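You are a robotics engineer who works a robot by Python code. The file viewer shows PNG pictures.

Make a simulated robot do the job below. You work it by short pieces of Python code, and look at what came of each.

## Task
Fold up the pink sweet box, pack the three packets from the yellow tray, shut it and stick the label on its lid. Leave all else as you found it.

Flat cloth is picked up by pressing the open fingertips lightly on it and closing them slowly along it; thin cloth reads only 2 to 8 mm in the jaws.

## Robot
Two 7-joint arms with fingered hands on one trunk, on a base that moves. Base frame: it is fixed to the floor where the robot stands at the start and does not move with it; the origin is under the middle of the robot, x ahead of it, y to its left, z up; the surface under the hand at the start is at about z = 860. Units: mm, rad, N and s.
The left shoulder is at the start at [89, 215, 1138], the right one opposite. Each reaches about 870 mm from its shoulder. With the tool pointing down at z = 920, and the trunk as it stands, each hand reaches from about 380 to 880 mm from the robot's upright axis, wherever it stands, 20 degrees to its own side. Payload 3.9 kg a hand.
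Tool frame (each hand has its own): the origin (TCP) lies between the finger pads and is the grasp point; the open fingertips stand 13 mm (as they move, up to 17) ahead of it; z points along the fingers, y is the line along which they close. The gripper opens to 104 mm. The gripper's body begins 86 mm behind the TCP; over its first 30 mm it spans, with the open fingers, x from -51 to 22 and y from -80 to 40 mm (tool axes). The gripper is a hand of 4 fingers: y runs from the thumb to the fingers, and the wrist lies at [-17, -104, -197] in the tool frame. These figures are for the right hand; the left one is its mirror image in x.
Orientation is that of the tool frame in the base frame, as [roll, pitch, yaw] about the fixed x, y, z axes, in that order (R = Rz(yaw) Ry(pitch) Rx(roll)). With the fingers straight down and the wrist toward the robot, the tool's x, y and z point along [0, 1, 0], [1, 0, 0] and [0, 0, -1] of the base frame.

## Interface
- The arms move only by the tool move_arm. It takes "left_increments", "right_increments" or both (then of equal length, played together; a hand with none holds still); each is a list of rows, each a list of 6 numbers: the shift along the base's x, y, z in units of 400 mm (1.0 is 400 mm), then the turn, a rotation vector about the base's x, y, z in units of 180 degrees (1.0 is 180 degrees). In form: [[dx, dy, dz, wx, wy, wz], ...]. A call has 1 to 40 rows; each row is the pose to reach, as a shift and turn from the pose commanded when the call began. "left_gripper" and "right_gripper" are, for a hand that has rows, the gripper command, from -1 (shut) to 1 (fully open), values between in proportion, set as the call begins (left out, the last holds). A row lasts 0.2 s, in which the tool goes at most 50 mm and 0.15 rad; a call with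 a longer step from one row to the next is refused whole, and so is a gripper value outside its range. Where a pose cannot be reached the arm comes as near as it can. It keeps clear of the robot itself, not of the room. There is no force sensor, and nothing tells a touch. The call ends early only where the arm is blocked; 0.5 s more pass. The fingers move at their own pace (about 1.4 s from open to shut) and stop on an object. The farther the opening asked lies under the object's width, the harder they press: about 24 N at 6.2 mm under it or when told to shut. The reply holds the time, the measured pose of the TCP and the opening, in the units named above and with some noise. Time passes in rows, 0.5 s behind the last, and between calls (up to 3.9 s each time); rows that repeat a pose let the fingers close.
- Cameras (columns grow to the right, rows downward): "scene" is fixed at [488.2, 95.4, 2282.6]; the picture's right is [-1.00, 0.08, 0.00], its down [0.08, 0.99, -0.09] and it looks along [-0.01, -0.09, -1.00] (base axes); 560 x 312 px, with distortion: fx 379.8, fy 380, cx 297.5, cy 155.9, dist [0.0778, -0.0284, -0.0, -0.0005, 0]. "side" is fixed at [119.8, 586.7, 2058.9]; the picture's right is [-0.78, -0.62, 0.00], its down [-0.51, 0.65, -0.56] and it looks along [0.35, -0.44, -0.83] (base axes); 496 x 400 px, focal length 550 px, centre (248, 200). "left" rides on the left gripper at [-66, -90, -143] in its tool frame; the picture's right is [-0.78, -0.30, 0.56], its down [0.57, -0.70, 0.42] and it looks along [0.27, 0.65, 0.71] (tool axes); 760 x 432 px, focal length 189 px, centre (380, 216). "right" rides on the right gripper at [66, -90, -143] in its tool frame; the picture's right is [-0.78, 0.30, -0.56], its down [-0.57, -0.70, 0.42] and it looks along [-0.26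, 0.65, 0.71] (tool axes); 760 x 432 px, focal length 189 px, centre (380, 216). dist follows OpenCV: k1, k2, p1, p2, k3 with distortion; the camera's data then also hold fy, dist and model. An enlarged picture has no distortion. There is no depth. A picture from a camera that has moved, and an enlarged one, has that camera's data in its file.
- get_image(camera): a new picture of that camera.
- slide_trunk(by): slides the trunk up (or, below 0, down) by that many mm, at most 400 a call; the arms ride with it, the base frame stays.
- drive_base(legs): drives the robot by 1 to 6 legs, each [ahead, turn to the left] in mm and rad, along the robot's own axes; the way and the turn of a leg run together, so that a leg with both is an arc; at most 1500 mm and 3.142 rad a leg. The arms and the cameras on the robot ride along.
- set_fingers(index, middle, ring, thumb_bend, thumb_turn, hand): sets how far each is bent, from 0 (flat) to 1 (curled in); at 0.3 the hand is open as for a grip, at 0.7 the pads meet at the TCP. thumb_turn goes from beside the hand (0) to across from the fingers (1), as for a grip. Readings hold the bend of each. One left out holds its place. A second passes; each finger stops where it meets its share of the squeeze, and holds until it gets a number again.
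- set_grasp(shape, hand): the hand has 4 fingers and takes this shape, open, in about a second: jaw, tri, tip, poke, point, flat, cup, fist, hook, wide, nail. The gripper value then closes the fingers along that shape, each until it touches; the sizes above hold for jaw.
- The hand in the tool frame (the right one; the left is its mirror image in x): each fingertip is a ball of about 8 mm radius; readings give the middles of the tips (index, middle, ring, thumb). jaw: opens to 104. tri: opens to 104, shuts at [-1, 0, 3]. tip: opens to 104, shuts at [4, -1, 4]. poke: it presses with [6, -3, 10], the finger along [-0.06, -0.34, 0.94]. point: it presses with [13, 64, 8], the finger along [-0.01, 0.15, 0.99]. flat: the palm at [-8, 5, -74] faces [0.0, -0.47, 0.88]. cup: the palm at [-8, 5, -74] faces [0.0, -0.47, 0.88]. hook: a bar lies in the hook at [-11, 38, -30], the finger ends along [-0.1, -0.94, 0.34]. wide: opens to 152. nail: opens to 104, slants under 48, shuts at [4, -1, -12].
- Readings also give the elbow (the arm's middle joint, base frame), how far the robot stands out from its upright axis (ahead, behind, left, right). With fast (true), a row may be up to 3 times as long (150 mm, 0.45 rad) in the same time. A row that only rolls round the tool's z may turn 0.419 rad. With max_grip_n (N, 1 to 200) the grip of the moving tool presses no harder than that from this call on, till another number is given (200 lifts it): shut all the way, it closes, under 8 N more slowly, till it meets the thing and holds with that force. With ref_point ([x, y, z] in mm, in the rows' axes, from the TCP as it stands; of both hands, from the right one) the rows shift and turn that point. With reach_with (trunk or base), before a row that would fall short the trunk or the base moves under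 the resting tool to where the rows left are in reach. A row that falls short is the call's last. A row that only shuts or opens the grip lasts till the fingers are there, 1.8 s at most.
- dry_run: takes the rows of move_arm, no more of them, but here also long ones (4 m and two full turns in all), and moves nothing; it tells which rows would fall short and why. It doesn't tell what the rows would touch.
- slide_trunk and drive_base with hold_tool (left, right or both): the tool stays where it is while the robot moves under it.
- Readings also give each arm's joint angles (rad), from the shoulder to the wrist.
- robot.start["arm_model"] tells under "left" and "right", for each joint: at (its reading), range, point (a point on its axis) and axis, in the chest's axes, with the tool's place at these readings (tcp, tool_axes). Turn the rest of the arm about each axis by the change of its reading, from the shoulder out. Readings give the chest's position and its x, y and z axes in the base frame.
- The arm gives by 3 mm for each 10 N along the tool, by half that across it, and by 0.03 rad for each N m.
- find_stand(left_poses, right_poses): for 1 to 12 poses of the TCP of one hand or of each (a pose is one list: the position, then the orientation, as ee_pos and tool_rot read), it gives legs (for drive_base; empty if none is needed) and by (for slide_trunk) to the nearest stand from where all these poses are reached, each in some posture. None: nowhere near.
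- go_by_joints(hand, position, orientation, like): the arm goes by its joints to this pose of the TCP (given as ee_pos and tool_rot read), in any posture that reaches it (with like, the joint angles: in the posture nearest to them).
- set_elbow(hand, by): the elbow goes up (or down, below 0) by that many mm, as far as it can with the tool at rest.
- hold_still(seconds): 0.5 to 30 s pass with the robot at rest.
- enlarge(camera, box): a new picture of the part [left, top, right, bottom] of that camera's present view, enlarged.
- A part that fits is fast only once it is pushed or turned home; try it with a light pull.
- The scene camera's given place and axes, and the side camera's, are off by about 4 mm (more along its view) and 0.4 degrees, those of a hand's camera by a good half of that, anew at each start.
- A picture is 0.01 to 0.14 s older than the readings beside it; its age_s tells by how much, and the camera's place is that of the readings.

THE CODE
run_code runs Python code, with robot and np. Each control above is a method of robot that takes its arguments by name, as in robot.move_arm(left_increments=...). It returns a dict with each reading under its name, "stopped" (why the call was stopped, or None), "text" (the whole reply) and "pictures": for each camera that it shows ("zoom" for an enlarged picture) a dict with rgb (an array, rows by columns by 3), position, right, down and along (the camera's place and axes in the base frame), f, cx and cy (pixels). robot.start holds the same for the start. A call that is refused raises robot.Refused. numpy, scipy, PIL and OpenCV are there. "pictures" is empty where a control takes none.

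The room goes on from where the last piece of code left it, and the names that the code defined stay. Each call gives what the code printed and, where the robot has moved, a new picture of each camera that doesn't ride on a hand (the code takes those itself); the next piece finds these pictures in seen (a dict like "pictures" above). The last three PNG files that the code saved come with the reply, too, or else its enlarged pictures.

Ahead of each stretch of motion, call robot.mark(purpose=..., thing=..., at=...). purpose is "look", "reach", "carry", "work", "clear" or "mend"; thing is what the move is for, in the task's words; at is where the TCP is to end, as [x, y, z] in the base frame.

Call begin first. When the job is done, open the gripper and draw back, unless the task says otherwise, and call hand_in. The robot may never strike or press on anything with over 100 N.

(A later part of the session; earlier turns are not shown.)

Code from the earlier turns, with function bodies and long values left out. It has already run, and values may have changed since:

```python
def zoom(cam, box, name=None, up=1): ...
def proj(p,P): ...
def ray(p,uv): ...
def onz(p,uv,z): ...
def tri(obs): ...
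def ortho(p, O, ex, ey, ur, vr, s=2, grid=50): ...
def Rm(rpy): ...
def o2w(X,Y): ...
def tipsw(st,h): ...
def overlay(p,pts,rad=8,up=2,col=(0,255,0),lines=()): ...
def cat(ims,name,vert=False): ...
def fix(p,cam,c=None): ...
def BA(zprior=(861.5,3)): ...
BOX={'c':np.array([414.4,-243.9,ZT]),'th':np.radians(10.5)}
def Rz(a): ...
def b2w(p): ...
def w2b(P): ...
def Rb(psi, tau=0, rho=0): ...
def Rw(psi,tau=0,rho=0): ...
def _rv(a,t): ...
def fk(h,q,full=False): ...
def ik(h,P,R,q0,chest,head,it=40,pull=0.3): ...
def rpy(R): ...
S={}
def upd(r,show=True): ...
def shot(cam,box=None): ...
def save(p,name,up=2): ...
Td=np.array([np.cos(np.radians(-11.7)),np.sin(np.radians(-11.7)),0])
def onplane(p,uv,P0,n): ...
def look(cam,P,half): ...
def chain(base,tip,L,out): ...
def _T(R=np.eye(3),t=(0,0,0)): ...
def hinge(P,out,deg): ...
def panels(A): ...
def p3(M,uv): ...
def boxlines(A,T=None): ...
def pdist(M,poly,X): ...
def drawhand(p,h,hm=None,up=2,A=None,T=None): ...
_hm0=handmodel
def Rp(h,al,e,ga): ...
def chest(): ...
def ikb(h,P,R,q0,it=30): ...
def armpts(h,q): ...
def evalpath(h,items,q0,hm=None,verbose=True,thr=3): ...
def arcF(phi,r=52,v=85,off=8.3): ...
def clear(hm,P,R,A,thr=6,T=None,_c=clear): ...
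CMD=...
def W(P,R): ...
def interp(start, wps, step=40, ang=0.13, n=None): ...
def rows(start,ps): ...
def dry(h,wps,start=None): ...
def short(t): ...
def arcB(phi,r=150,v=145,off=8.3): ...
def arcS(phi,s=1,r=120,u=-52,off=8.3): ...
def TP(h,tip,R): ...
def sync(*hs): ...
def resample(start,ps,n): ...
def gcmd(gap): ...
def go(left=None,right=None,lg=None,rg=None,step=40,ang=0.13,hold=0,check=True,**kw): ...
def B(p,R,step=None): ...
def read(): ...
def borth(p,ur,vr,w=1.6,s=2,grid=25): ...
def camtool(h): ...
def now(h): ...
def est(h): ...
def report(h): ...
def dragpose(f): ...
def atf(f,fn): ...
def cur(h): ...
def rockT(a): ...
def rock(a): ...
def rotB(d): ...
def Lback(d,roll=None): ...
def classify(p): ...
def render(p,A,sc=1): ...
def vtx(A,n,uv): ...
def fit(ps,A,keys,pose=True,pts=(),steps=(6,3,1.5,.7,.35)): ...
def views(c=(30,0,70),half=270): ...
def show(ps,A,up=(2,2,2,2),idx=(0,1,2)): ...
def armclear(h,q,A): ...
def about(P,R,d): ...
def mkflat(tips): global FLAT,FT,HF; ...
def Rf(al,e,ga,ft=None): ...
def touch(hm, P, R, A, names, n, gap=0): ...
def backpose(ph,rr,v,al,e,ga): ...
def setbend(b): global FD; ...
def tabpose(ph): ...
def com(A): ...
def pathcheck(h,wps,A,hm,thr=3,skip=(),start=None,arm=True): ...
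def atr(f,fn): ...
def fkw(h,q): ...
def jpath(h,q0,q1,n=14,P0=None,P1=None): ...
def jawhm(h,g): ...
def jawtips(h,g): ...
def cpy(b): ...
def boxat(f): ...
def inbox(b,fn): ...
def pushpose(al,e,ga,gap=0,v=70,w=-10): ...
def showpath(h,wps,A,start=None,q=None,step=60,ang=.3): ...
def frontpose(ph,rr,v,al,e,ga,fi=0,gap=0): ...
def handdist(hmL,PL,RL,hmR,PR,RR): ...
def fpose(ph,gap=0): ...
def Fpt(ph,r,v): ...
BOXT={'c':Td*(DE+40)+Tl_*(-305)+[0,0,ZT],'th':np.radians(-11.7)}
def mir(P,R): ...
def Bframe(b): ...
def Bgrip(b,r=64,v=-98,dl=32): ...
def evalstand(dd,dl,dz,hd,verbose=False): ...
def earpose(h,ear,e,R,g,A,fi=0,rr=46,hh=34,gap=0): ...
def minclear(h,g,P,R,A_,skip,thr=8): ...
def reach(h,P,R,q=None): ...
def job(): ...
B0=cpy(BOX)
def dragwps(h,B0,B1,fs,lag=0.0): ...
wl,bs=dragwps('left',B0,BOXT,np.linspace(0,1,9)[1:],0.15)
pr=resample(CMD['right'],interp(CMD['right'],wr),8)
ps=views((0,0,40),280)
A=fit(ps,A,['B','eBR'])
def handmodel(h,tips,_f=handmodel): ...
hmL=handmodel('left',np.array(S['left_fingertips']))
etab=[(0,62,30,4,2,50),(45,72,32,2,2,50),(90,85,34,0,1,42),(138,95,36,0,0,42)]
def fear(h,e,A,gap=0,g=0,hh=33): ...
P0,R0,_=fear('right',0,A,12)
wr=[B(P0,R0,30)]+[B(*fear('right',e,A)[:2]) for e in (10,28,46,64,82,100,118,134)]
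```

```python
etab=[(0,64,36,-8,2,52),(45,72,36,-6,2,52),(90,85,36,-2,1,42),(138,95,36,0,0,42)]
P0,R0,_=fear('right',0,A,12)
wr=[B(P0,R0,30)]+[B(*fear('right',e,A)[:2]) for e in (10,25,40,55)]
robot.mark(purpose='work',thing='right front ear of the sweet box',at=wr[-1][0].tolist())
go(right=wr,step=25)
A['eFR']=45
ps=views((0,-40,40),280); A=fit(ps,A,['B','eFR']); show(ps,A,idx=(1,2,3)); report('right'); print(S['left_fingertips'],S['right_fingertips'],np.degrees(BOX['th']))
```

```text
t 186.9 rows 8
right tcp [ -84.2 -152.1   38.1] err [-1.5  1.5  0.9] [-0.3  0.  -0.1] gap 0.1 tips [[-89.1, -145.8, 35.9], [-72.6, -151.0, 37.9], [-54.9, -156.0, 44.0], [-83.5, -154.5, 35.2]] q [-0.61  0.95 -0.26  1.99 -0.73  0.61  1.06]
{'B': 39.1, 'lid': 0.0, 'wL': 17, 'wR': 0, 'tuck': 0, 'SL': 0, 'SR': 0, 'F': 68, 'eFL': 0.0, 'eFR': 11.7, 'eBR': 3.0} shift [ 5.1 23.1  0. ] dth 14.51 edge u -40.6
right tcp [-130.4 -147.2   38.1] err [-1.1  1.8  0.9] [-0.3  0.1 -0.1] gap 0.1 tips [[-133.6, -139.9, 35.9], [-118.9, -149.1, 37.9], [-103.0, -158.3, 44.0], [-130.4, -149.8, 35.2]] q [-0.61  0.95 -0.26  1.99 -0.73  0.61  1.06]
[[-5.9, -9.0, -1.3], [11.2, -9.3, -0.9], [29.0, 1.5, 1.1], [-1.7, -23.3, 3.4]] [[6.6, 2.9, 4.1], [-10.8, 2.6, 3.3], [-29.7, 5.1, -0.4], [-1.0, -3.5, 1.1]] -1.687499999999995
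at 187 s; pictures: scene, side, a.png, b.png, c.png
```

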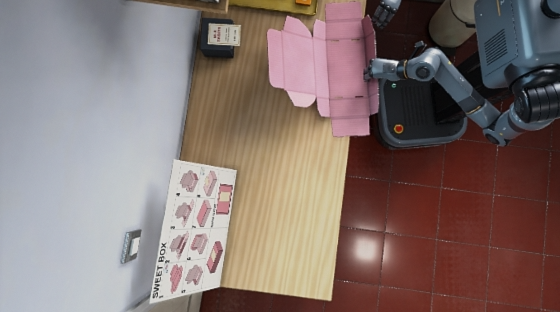

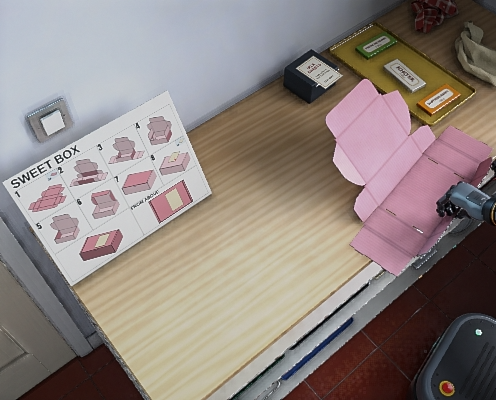

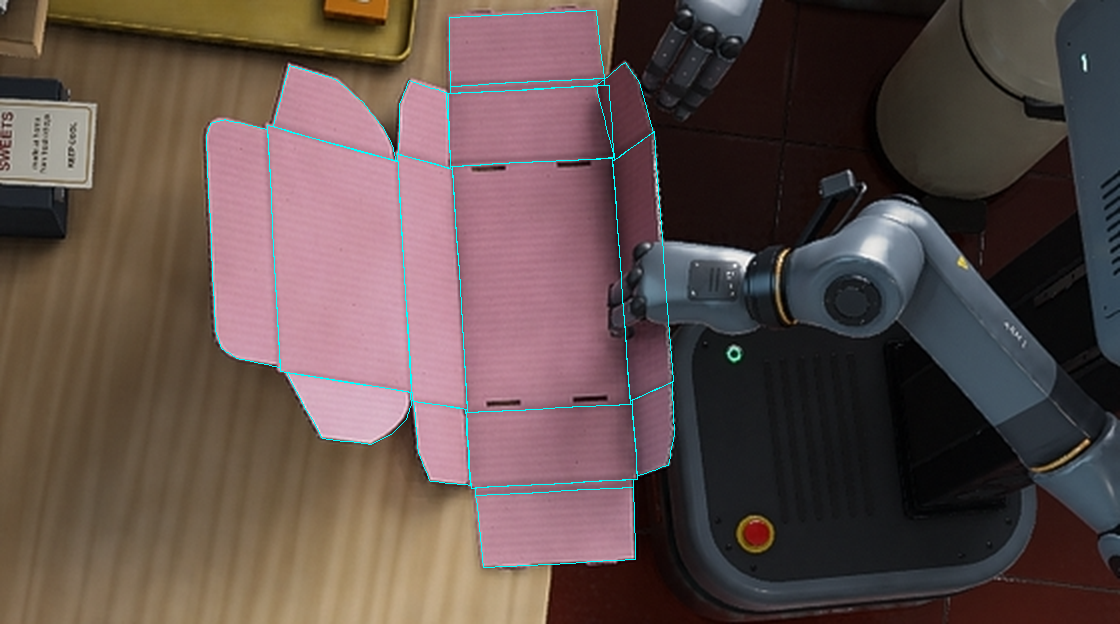

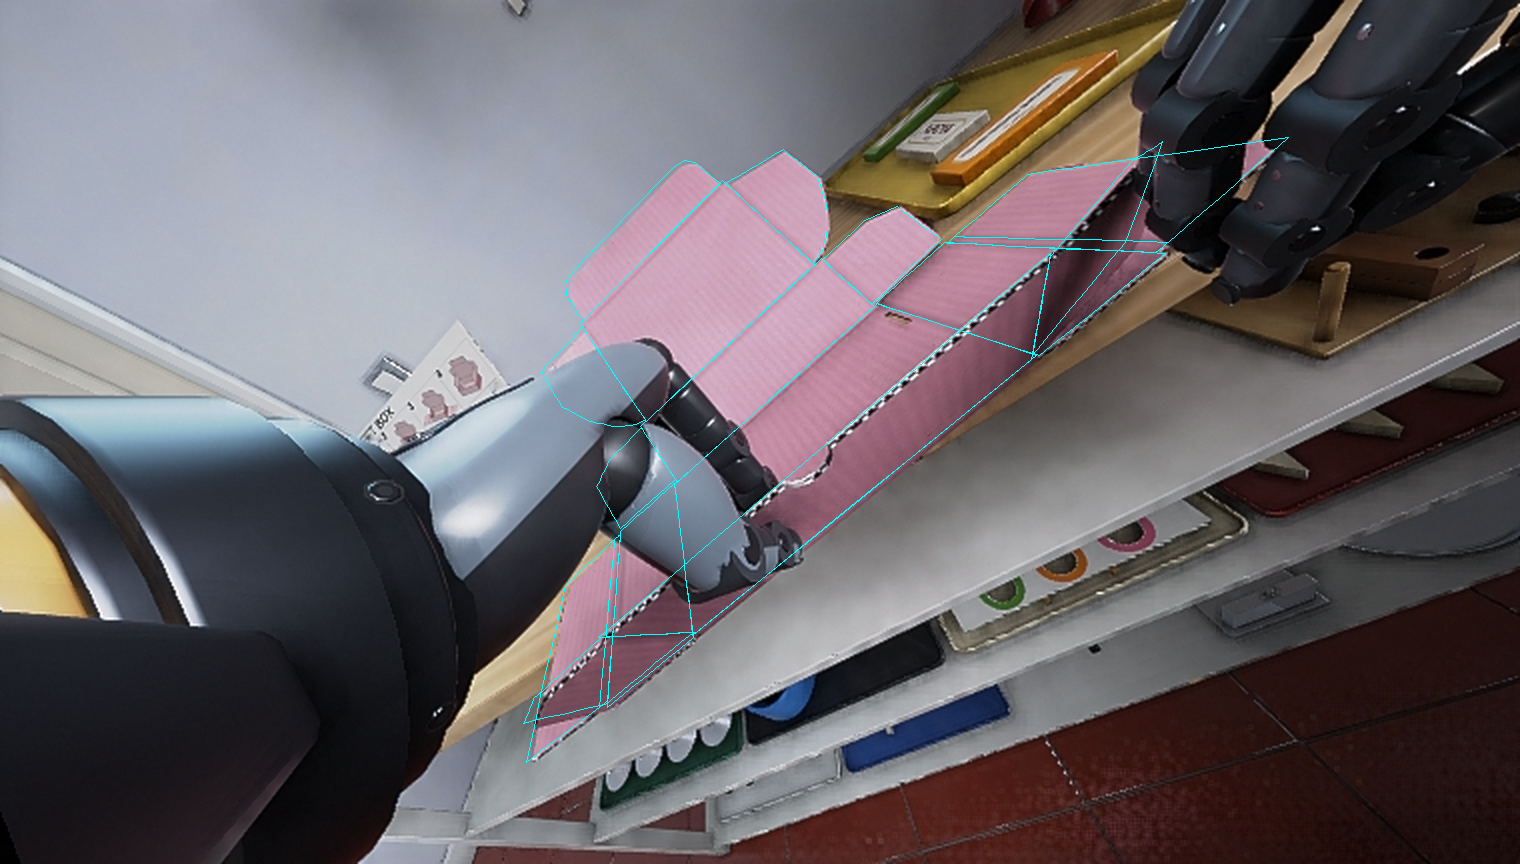

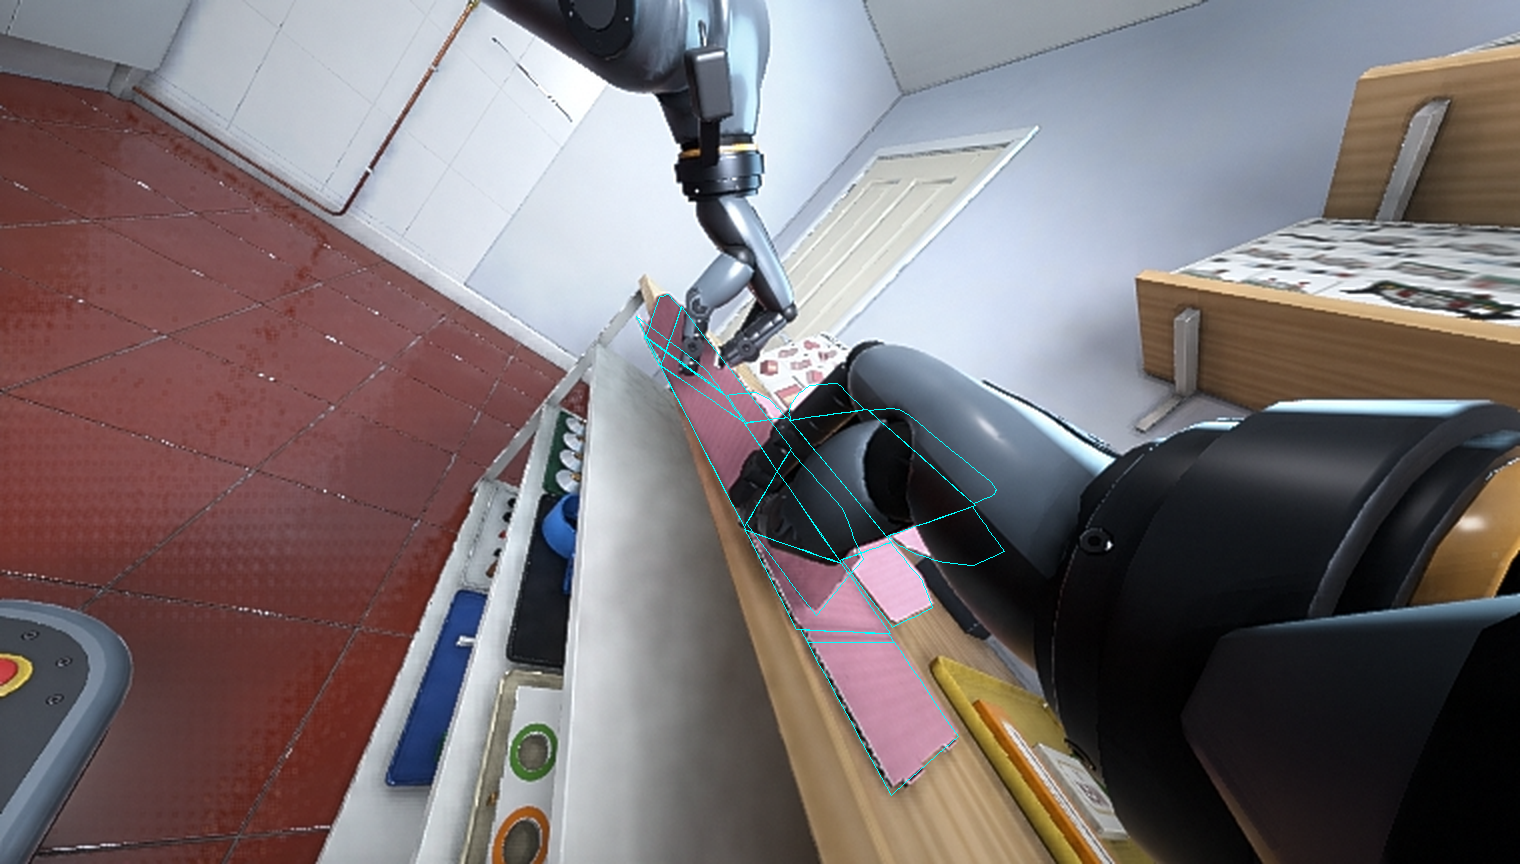

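```python
def spin(h,pt,deg):
    P,R=cur(h); Q=Rz(np.radians(deg)); pt=np.array(pt,float); return pt+Q@(P-pt),Q@R
Pl,Rl=cur('left'); pp=Pl+Rl@np.array([0,-16,0]); print(pp)
wl=[B(*spin('left',pp,d)) for d in (-6,-12,-18)]
robot.mark(purpose='work',thing='right front ear of the sweet box',at=wl[-1][0].tolist())
go(left=wl)
A['eFR']=30
ps=views((0,-40,40),280); A=fit(ps,A,['B','eFR']); show(ps,A,idx=(1,2,3)); report('right'); print(S['left_fingertips'],S['right_fingertips'],np.degrees(BOX['th']))
```

```text
[-86.88  33.88  37.53]
t 188.0 rows 3
left tcp [-75.1  27.8  40.8] err [-1.8  1.1 -1.2] [ 0.4 -0.2  0.4] gap 0.3 tips [[-84.5, 25.8, 39.4], [-76.9, 41.4, 39.0], [-60.1, 52.7, 40.4], [-95.2, 35.2, 30.8]] q [-0.13  0.39 -0.9   2.18 -0.28 -0.96  0.52]
{'B': 39.1, 'lid': 0.0, 'wL': 17, 'wR': 0, 'tuck': 0, 'SL': 0, 'SR': 0, 'F': 68, 'eFL': 0.0, 'eFR': 11.3, 'eBR': 3.0} shift [ 0.  -0.4  0. ] dth 0.0 edge u -40.6
right tcp [-130.  -146.8   37.8] err [-0.7  1.9  0.6] [-0.3  0.1 -0.1] gap 0.1 tips [[-133.2, -139.5, 35.6], [-118.5, -148.7, 37.7], [-102.3, -158.0, 42.2], [-130.0, -149.3, 35.0]] q [-0.61  0.95 -0.26  1.99 -0.73  0.61  1.06]
[[-6.1, -7.5, -0.8], [11.2, -8.1, -0.4], [29.0, 1.5, 1.1], [-2.9, -23.2, 3.7]] [[6.6, 2.9, 4.1], [-10.8, 2.6, 3.3], [-29.9, 4.2, 1.0], [-1.0, -3.5, 1.1]] -1.6874999999999947
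at 188 s; pictures: scene, side, a.png, b.png, c.png
```

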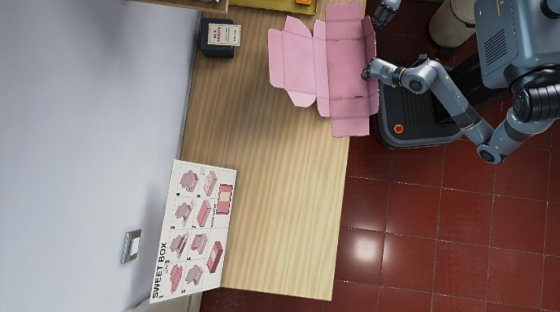

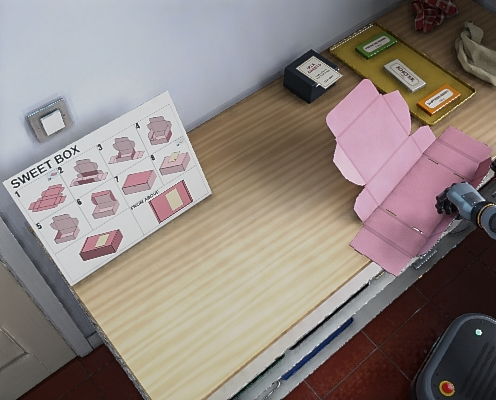

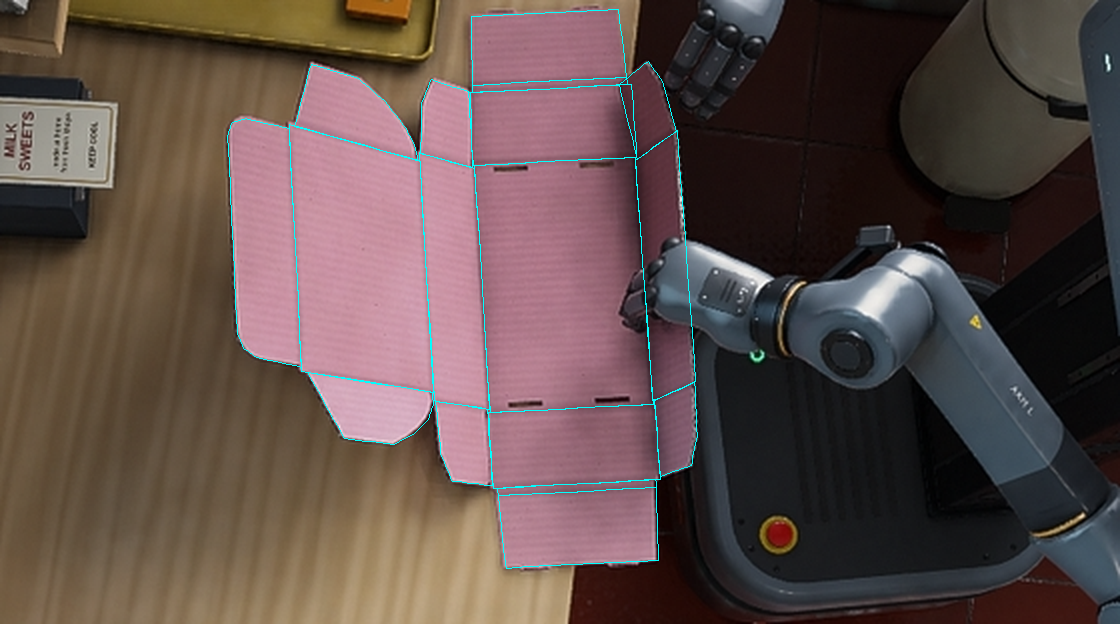

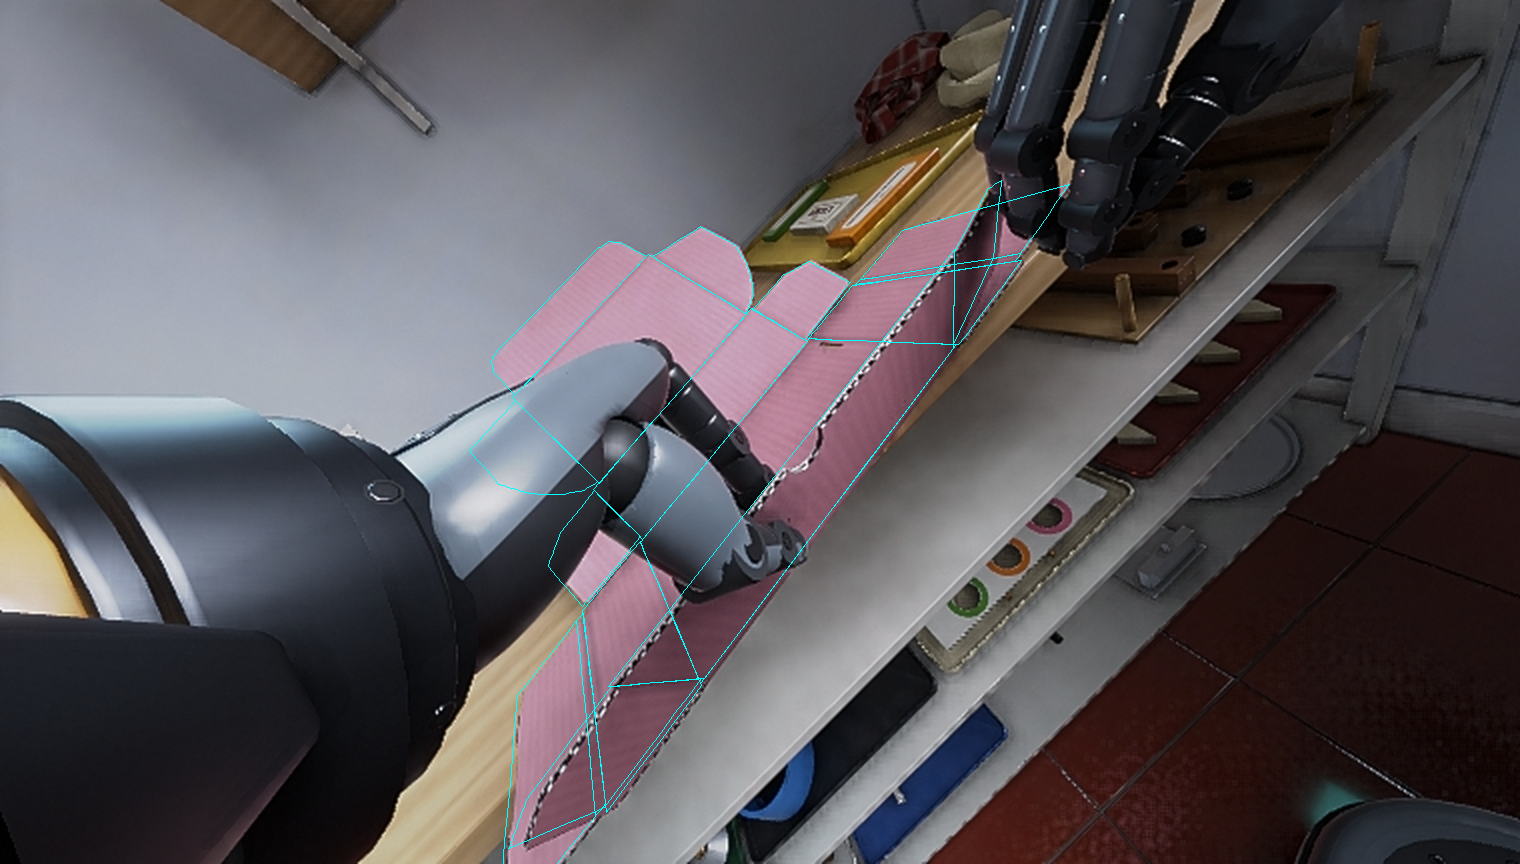

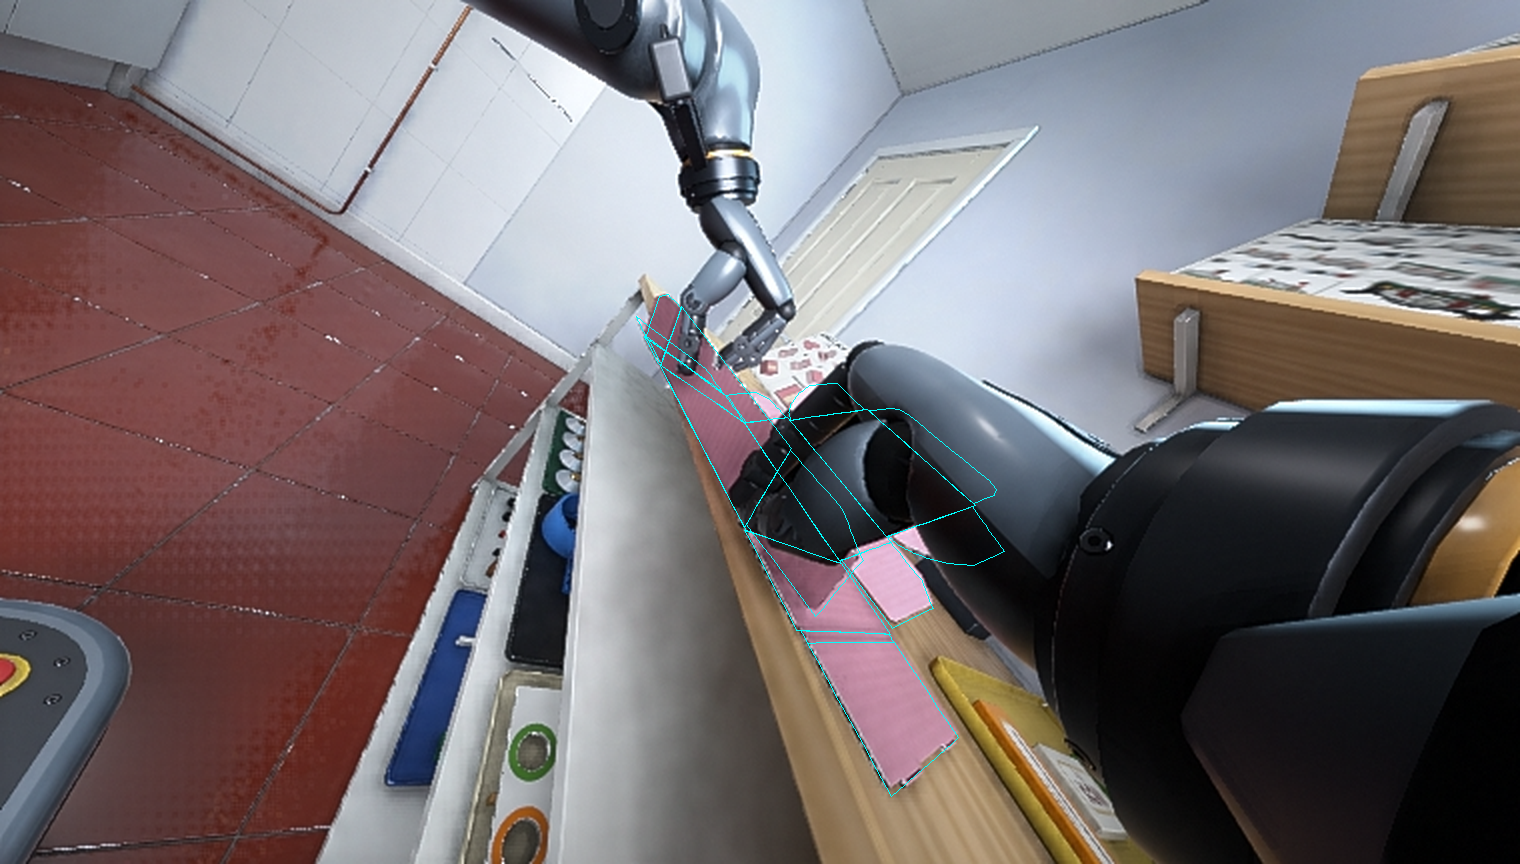

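```python
print('tray gap',[round(463-b2w(vv)@Td) for vv in ((94,-182,0),(75,-256,0))])
Pc,Rc=cur('right')
wr=[B(Pc+[11,-1,4],Rc),B(Pc+[22,-1,8],Rc)]
go(right=wr,check=False)
A['eFR']=25
ps=views((0,-40,40),280); A=fit(ps,A,['B','eFR']); show(ps,A,idx=(1,2,3)); report('right'); print(S['left_fingertips'],S['right_fingertips'],np.degrees(BOX['th']))
```

```text
tray gap [16, 22]
t 188.8 rows 2
right tcp [-107.7 -148.5   46.6] err [-0.4  1.2  1.4] [-0.3  0.2 -0.2] gap 0.1 tips [[-111.0, -141.1, 44.4], [-96.3, -150.3, 46.4], [-79.6, -161.1, 51.7], [-107.7, -151.0, 43.7]] q [-0.53  0.98 -0.27  1.97 -0.72  0.6   1.11]
{'B': 39.1, 'lid': 0.0, 'wL': 17, 'wR': 0, 'tuck': 0, 'SL': 0, 'SR': 0, 'F': 68, 'eFL': 0.0, 'eFR': 37.0, 'eBR': 3.0} shift [0.  0.5 0. ] dth 0.75 edge u -40.6
right tcp [-109.7 -147.5   46.6] err [-0.4  1.2  1.4] [-0.3  0.2 -0.2] gap 0.1 tips [[-112.8, -140.2, 44.4], [-98.3, -149.6, 46.4], [-81.8, -160.5, 51.7], [-109.7, -150.1, 43.7]] q [-0.53  0.98 -0.27  1.97 -0.72  0.6   1.11]
[[-6.1, -7.5, -0.8], [11.2, -8.1, -0.4], [29.0, 1.5, 1.1], [-2.9, -23.2, 3.7]] [[6.6, 2.9, 4.1], [-10.8, 2.6, 3.3], [-31.0, 3.8, -0.2], [-1.0, -3.5, 1.1]] -0.9374999999999946
at 189 s; pictures: scene, side, a.png, b.png, c.png
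```

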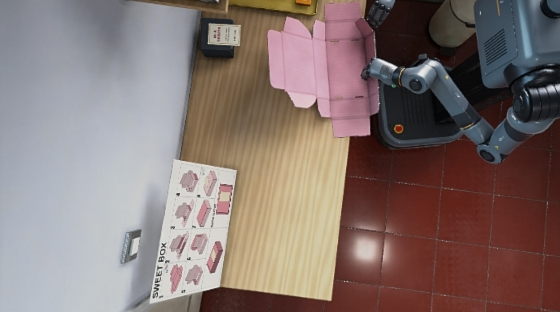

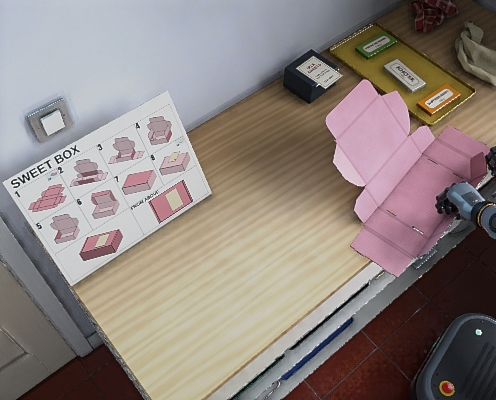

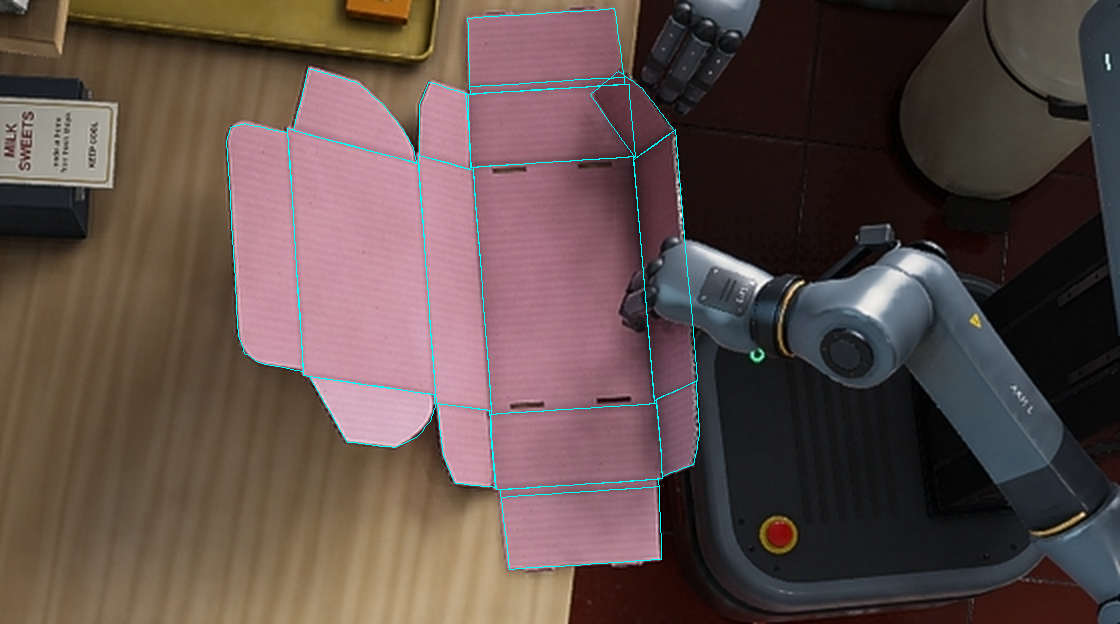

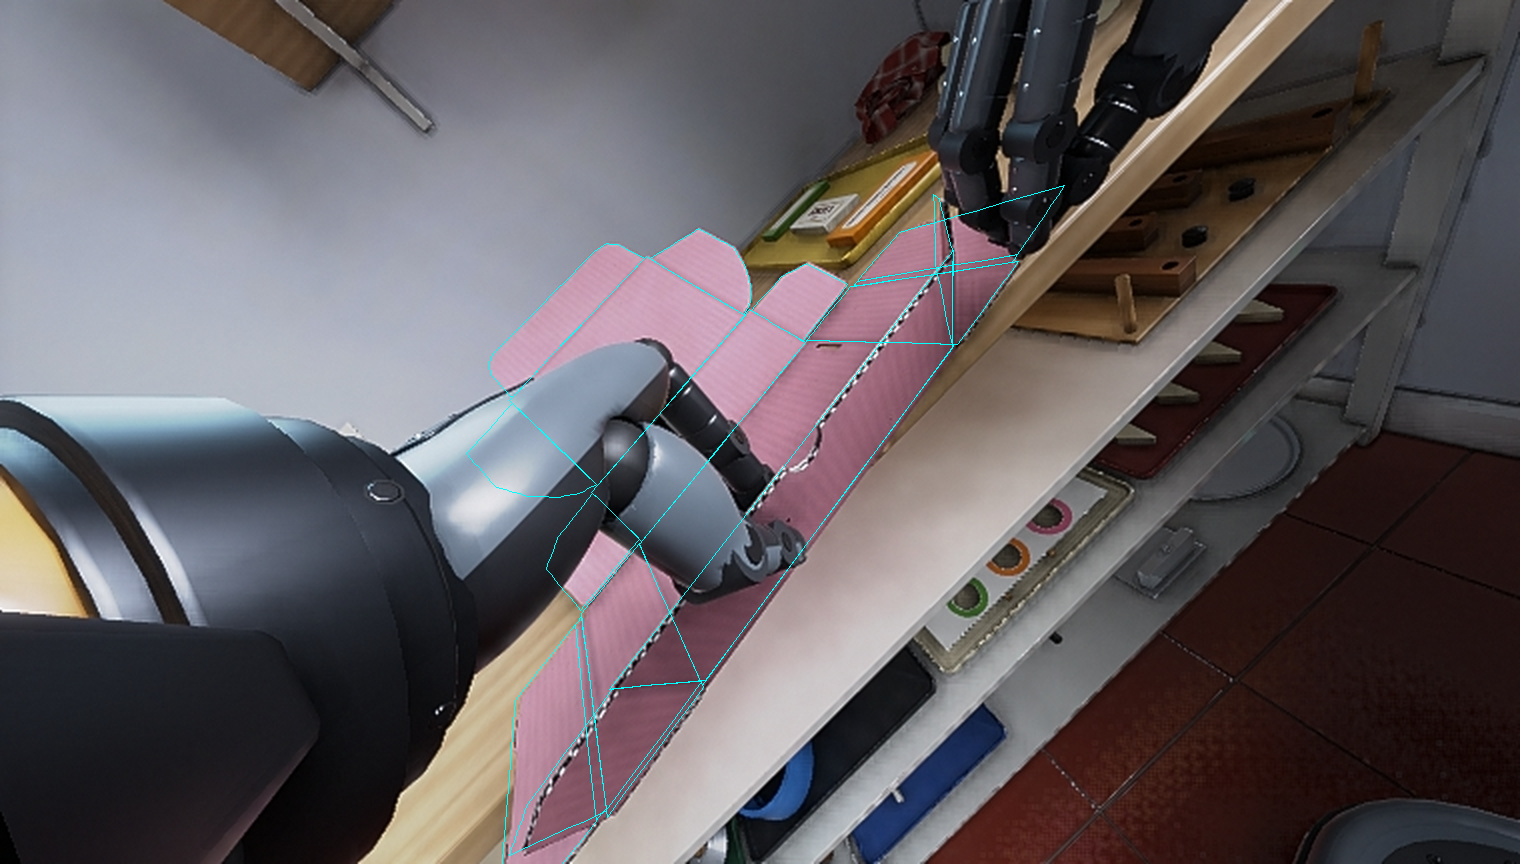

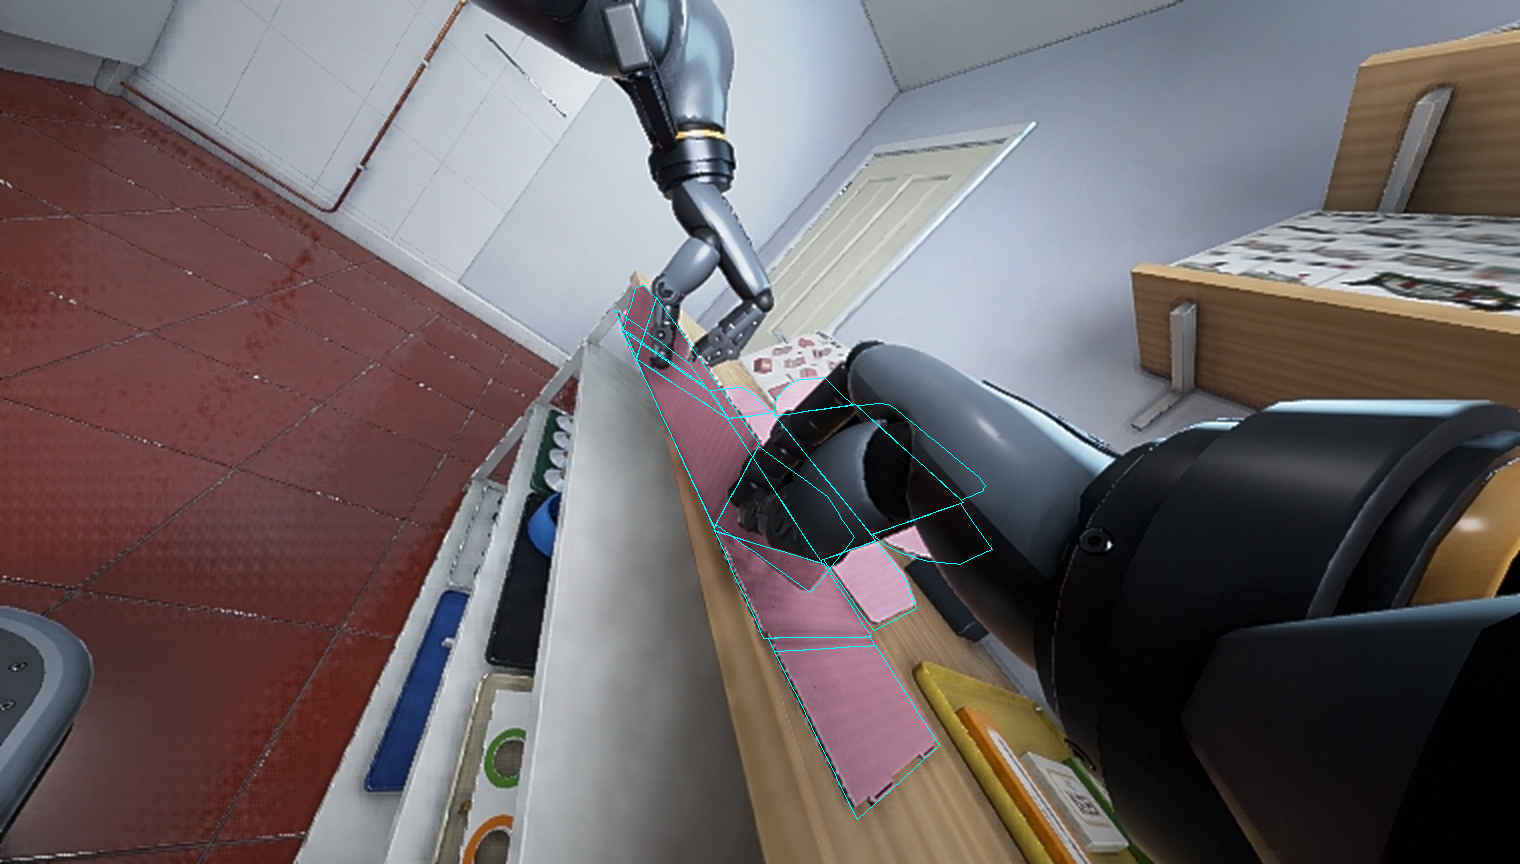

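```python
hmL=handmodel('left',np.array(S['left_fingertips']))
ps_=[fear('right',e,A) for e in (50,68,86,102,118,132)]
print([handdist(hmL,*cur('left'),jawhm('right',0),P,R)[0] for P,R,_ in ps_],[P.round().tolist() for P,R,_ in ps_])
wr=[B(P,R) for P,R,_ in ps_]
go(right=wr,step=25,ang=0.15,hold=1)
A['eFR']=125
ps=views((0,-40,40),280); A=fit(ps,A,['B']); show(ps,A,idx=(1,2,3)); report('right'); print(S['left_fingertips'],S['right_fingertips'],np.degrees(BOX['th']))
```

```text
[149, 139, 125, 118, 107, 97] [[-87.0, -155.0, 35.0], [-72.0, -146.0, 41.0], [-60.0, -132.0, 45.0], [-52.0, -123.0, 46.0], [-47.0, -111.0, 46.0], [-46.0, -100.0, 44.0]]
t 190.9 rows 8
right tcp [-45.3 -99.9  44.7] err [ 0.2 -0.3  0.4] [-0.2  0.2  0. ] gap 0.1 tips [[-52.2, -95.6, 43.0], [-34.8, -95.2, 43.5], [-15.6, -94.9, 47.0], [-43.1, -101.3, 42.3]] q [ 0.23  0.94 -0.66  1.44 -0.78  1.18  1.25]
{'B': 30.0, 'lid': 0.0, 'wL': 17, 'wR': 0, 'tuck': 0, 'SL': 0, 'SR': 0, 'F': 68, 'eFL': 0.0, 'eFR': 125, 'eBR': 3.0} shift [-32.7 -26.6   0. ] dth -30.38 edge u -13.4
right tcp [ 26.2 -69.6  44.7] err [ 0.4 -0.1  0.4] [-0.2  0.1  0. ] gap 0.1 tips [[18.1, -69.4, 43.0], [32.9, -60.2, 43.5], [49.3, -50.3, 47.0], [28.8, -69.7, 42.3]] q [ 0.23  0.94 -0.66  1.44 -0.78  1.18  1.25]
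[[-5.9, -9.2, -1.5], [11.2, -8.1, -0.4], [29.0, 1.5, 1.1], [-1.4, -22.9, 3.2]] [[6.6, 2.9, 4.1], [-10.8, 2.6, 3.3], [-30.0, 3.8, -0.1], [-2.1, -2.6, 1.0]] -31.312499999999993
at 191 s; pictures: scene, side, a.png, b.png, c.png
```

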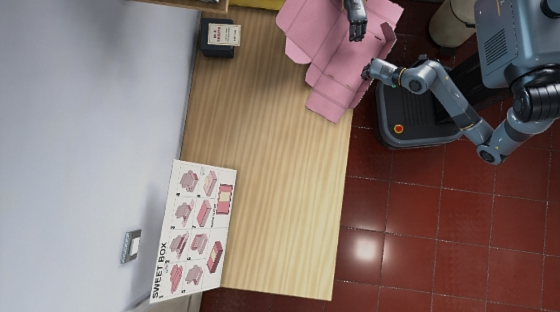

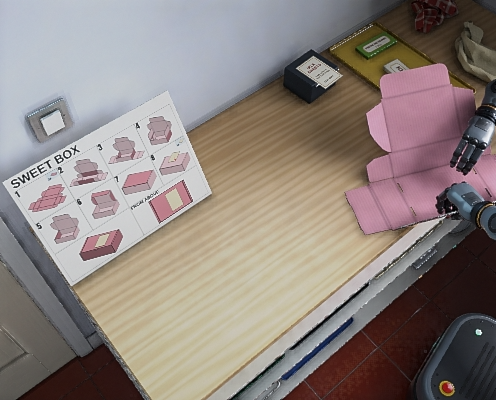

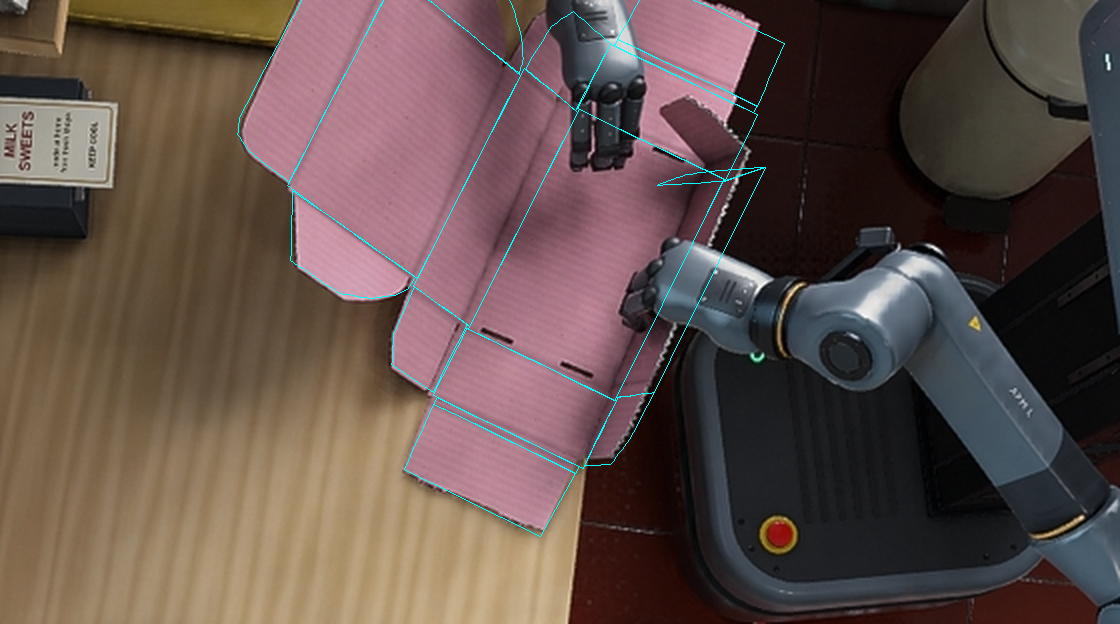

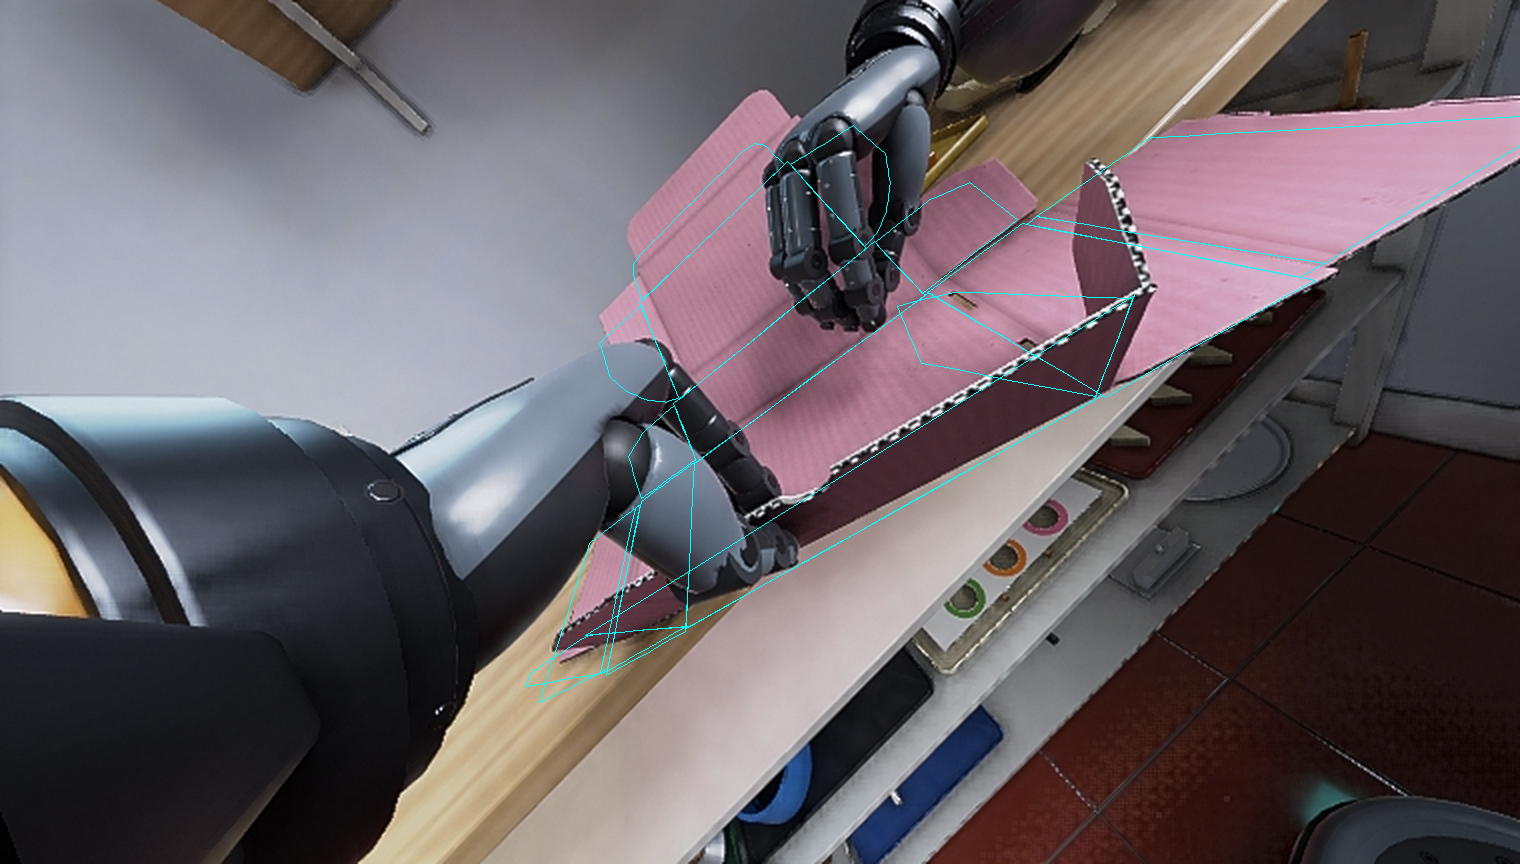

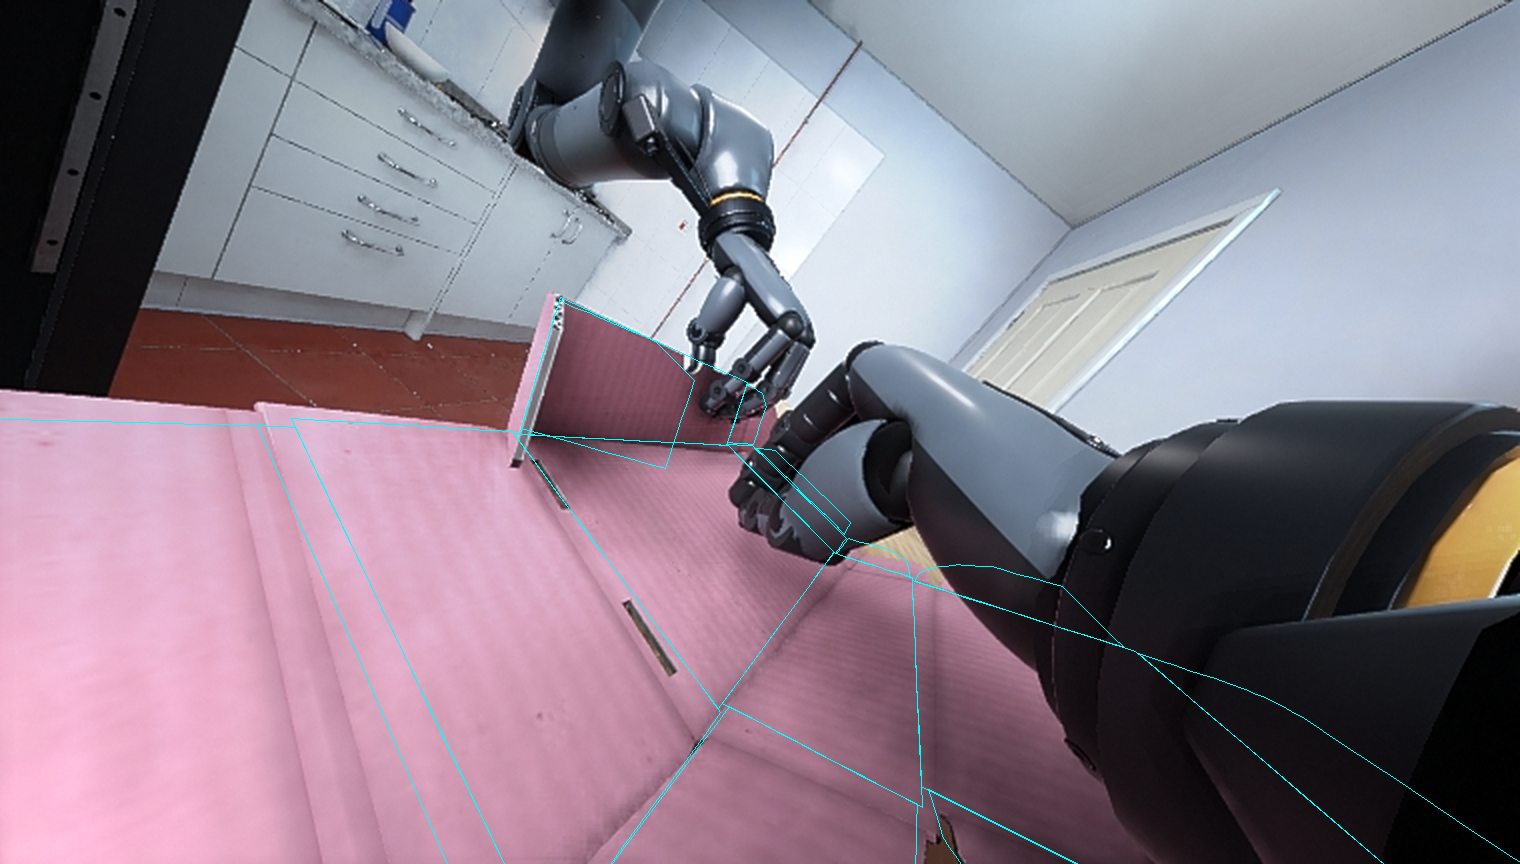

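```python
A.update(eFR=60,B=39); BOX['c']=b2w((14,0,0))
ps=views((0,-40,40),280); A=fit(ps,A,['B','eFR']); show(ps,A,idx=(1,2,3)); report('right');report('left'); print(np.degrees(BOX['th']))
```

```text
{'B': 37.9, 'lid': 0.0, 'wL': 17, 'wR': 0, 'tuck': 0, 'SL': 0, 'SR': 0, 'F': 68, 'eFL': 0.0, 'eFR': 57.4, 'eBR': 3.0} shift [ -6.1 -13.3   0. ] dth -4.5 edge u -16.4
right tcp [ 22.7 -54.8  44.7] err [ 0.4 -0.1  0.4] [-0.2  0.1  0. ] gap 0.1 tips [[14.5, -55.2, 43.0], [28.6, -44.9, 43.5], [44.2, -33.7, 47.0], [25.3, -54.7, 42.3]] q [ 0.23  0.94 -0.66  1.44 -0.78  1.18  1.25]
left tcp [-75.1  33.8  41.3] err [-2.2 -0.1 -0.6] [0.  0.1 0.1] gap 0.2 tips [[-83.7, 27.0, 40.2], [-84.1, 44.1, 39.5], [-76.5, 62.8, 40.7], [-96.0, 30.2, 32.0]] q [-0.13  0.4  -0.9   2.19 -0.26 -0.95  0.51]
-35.8125
at 191 s; pictures: a.png, b.png, c.png
```

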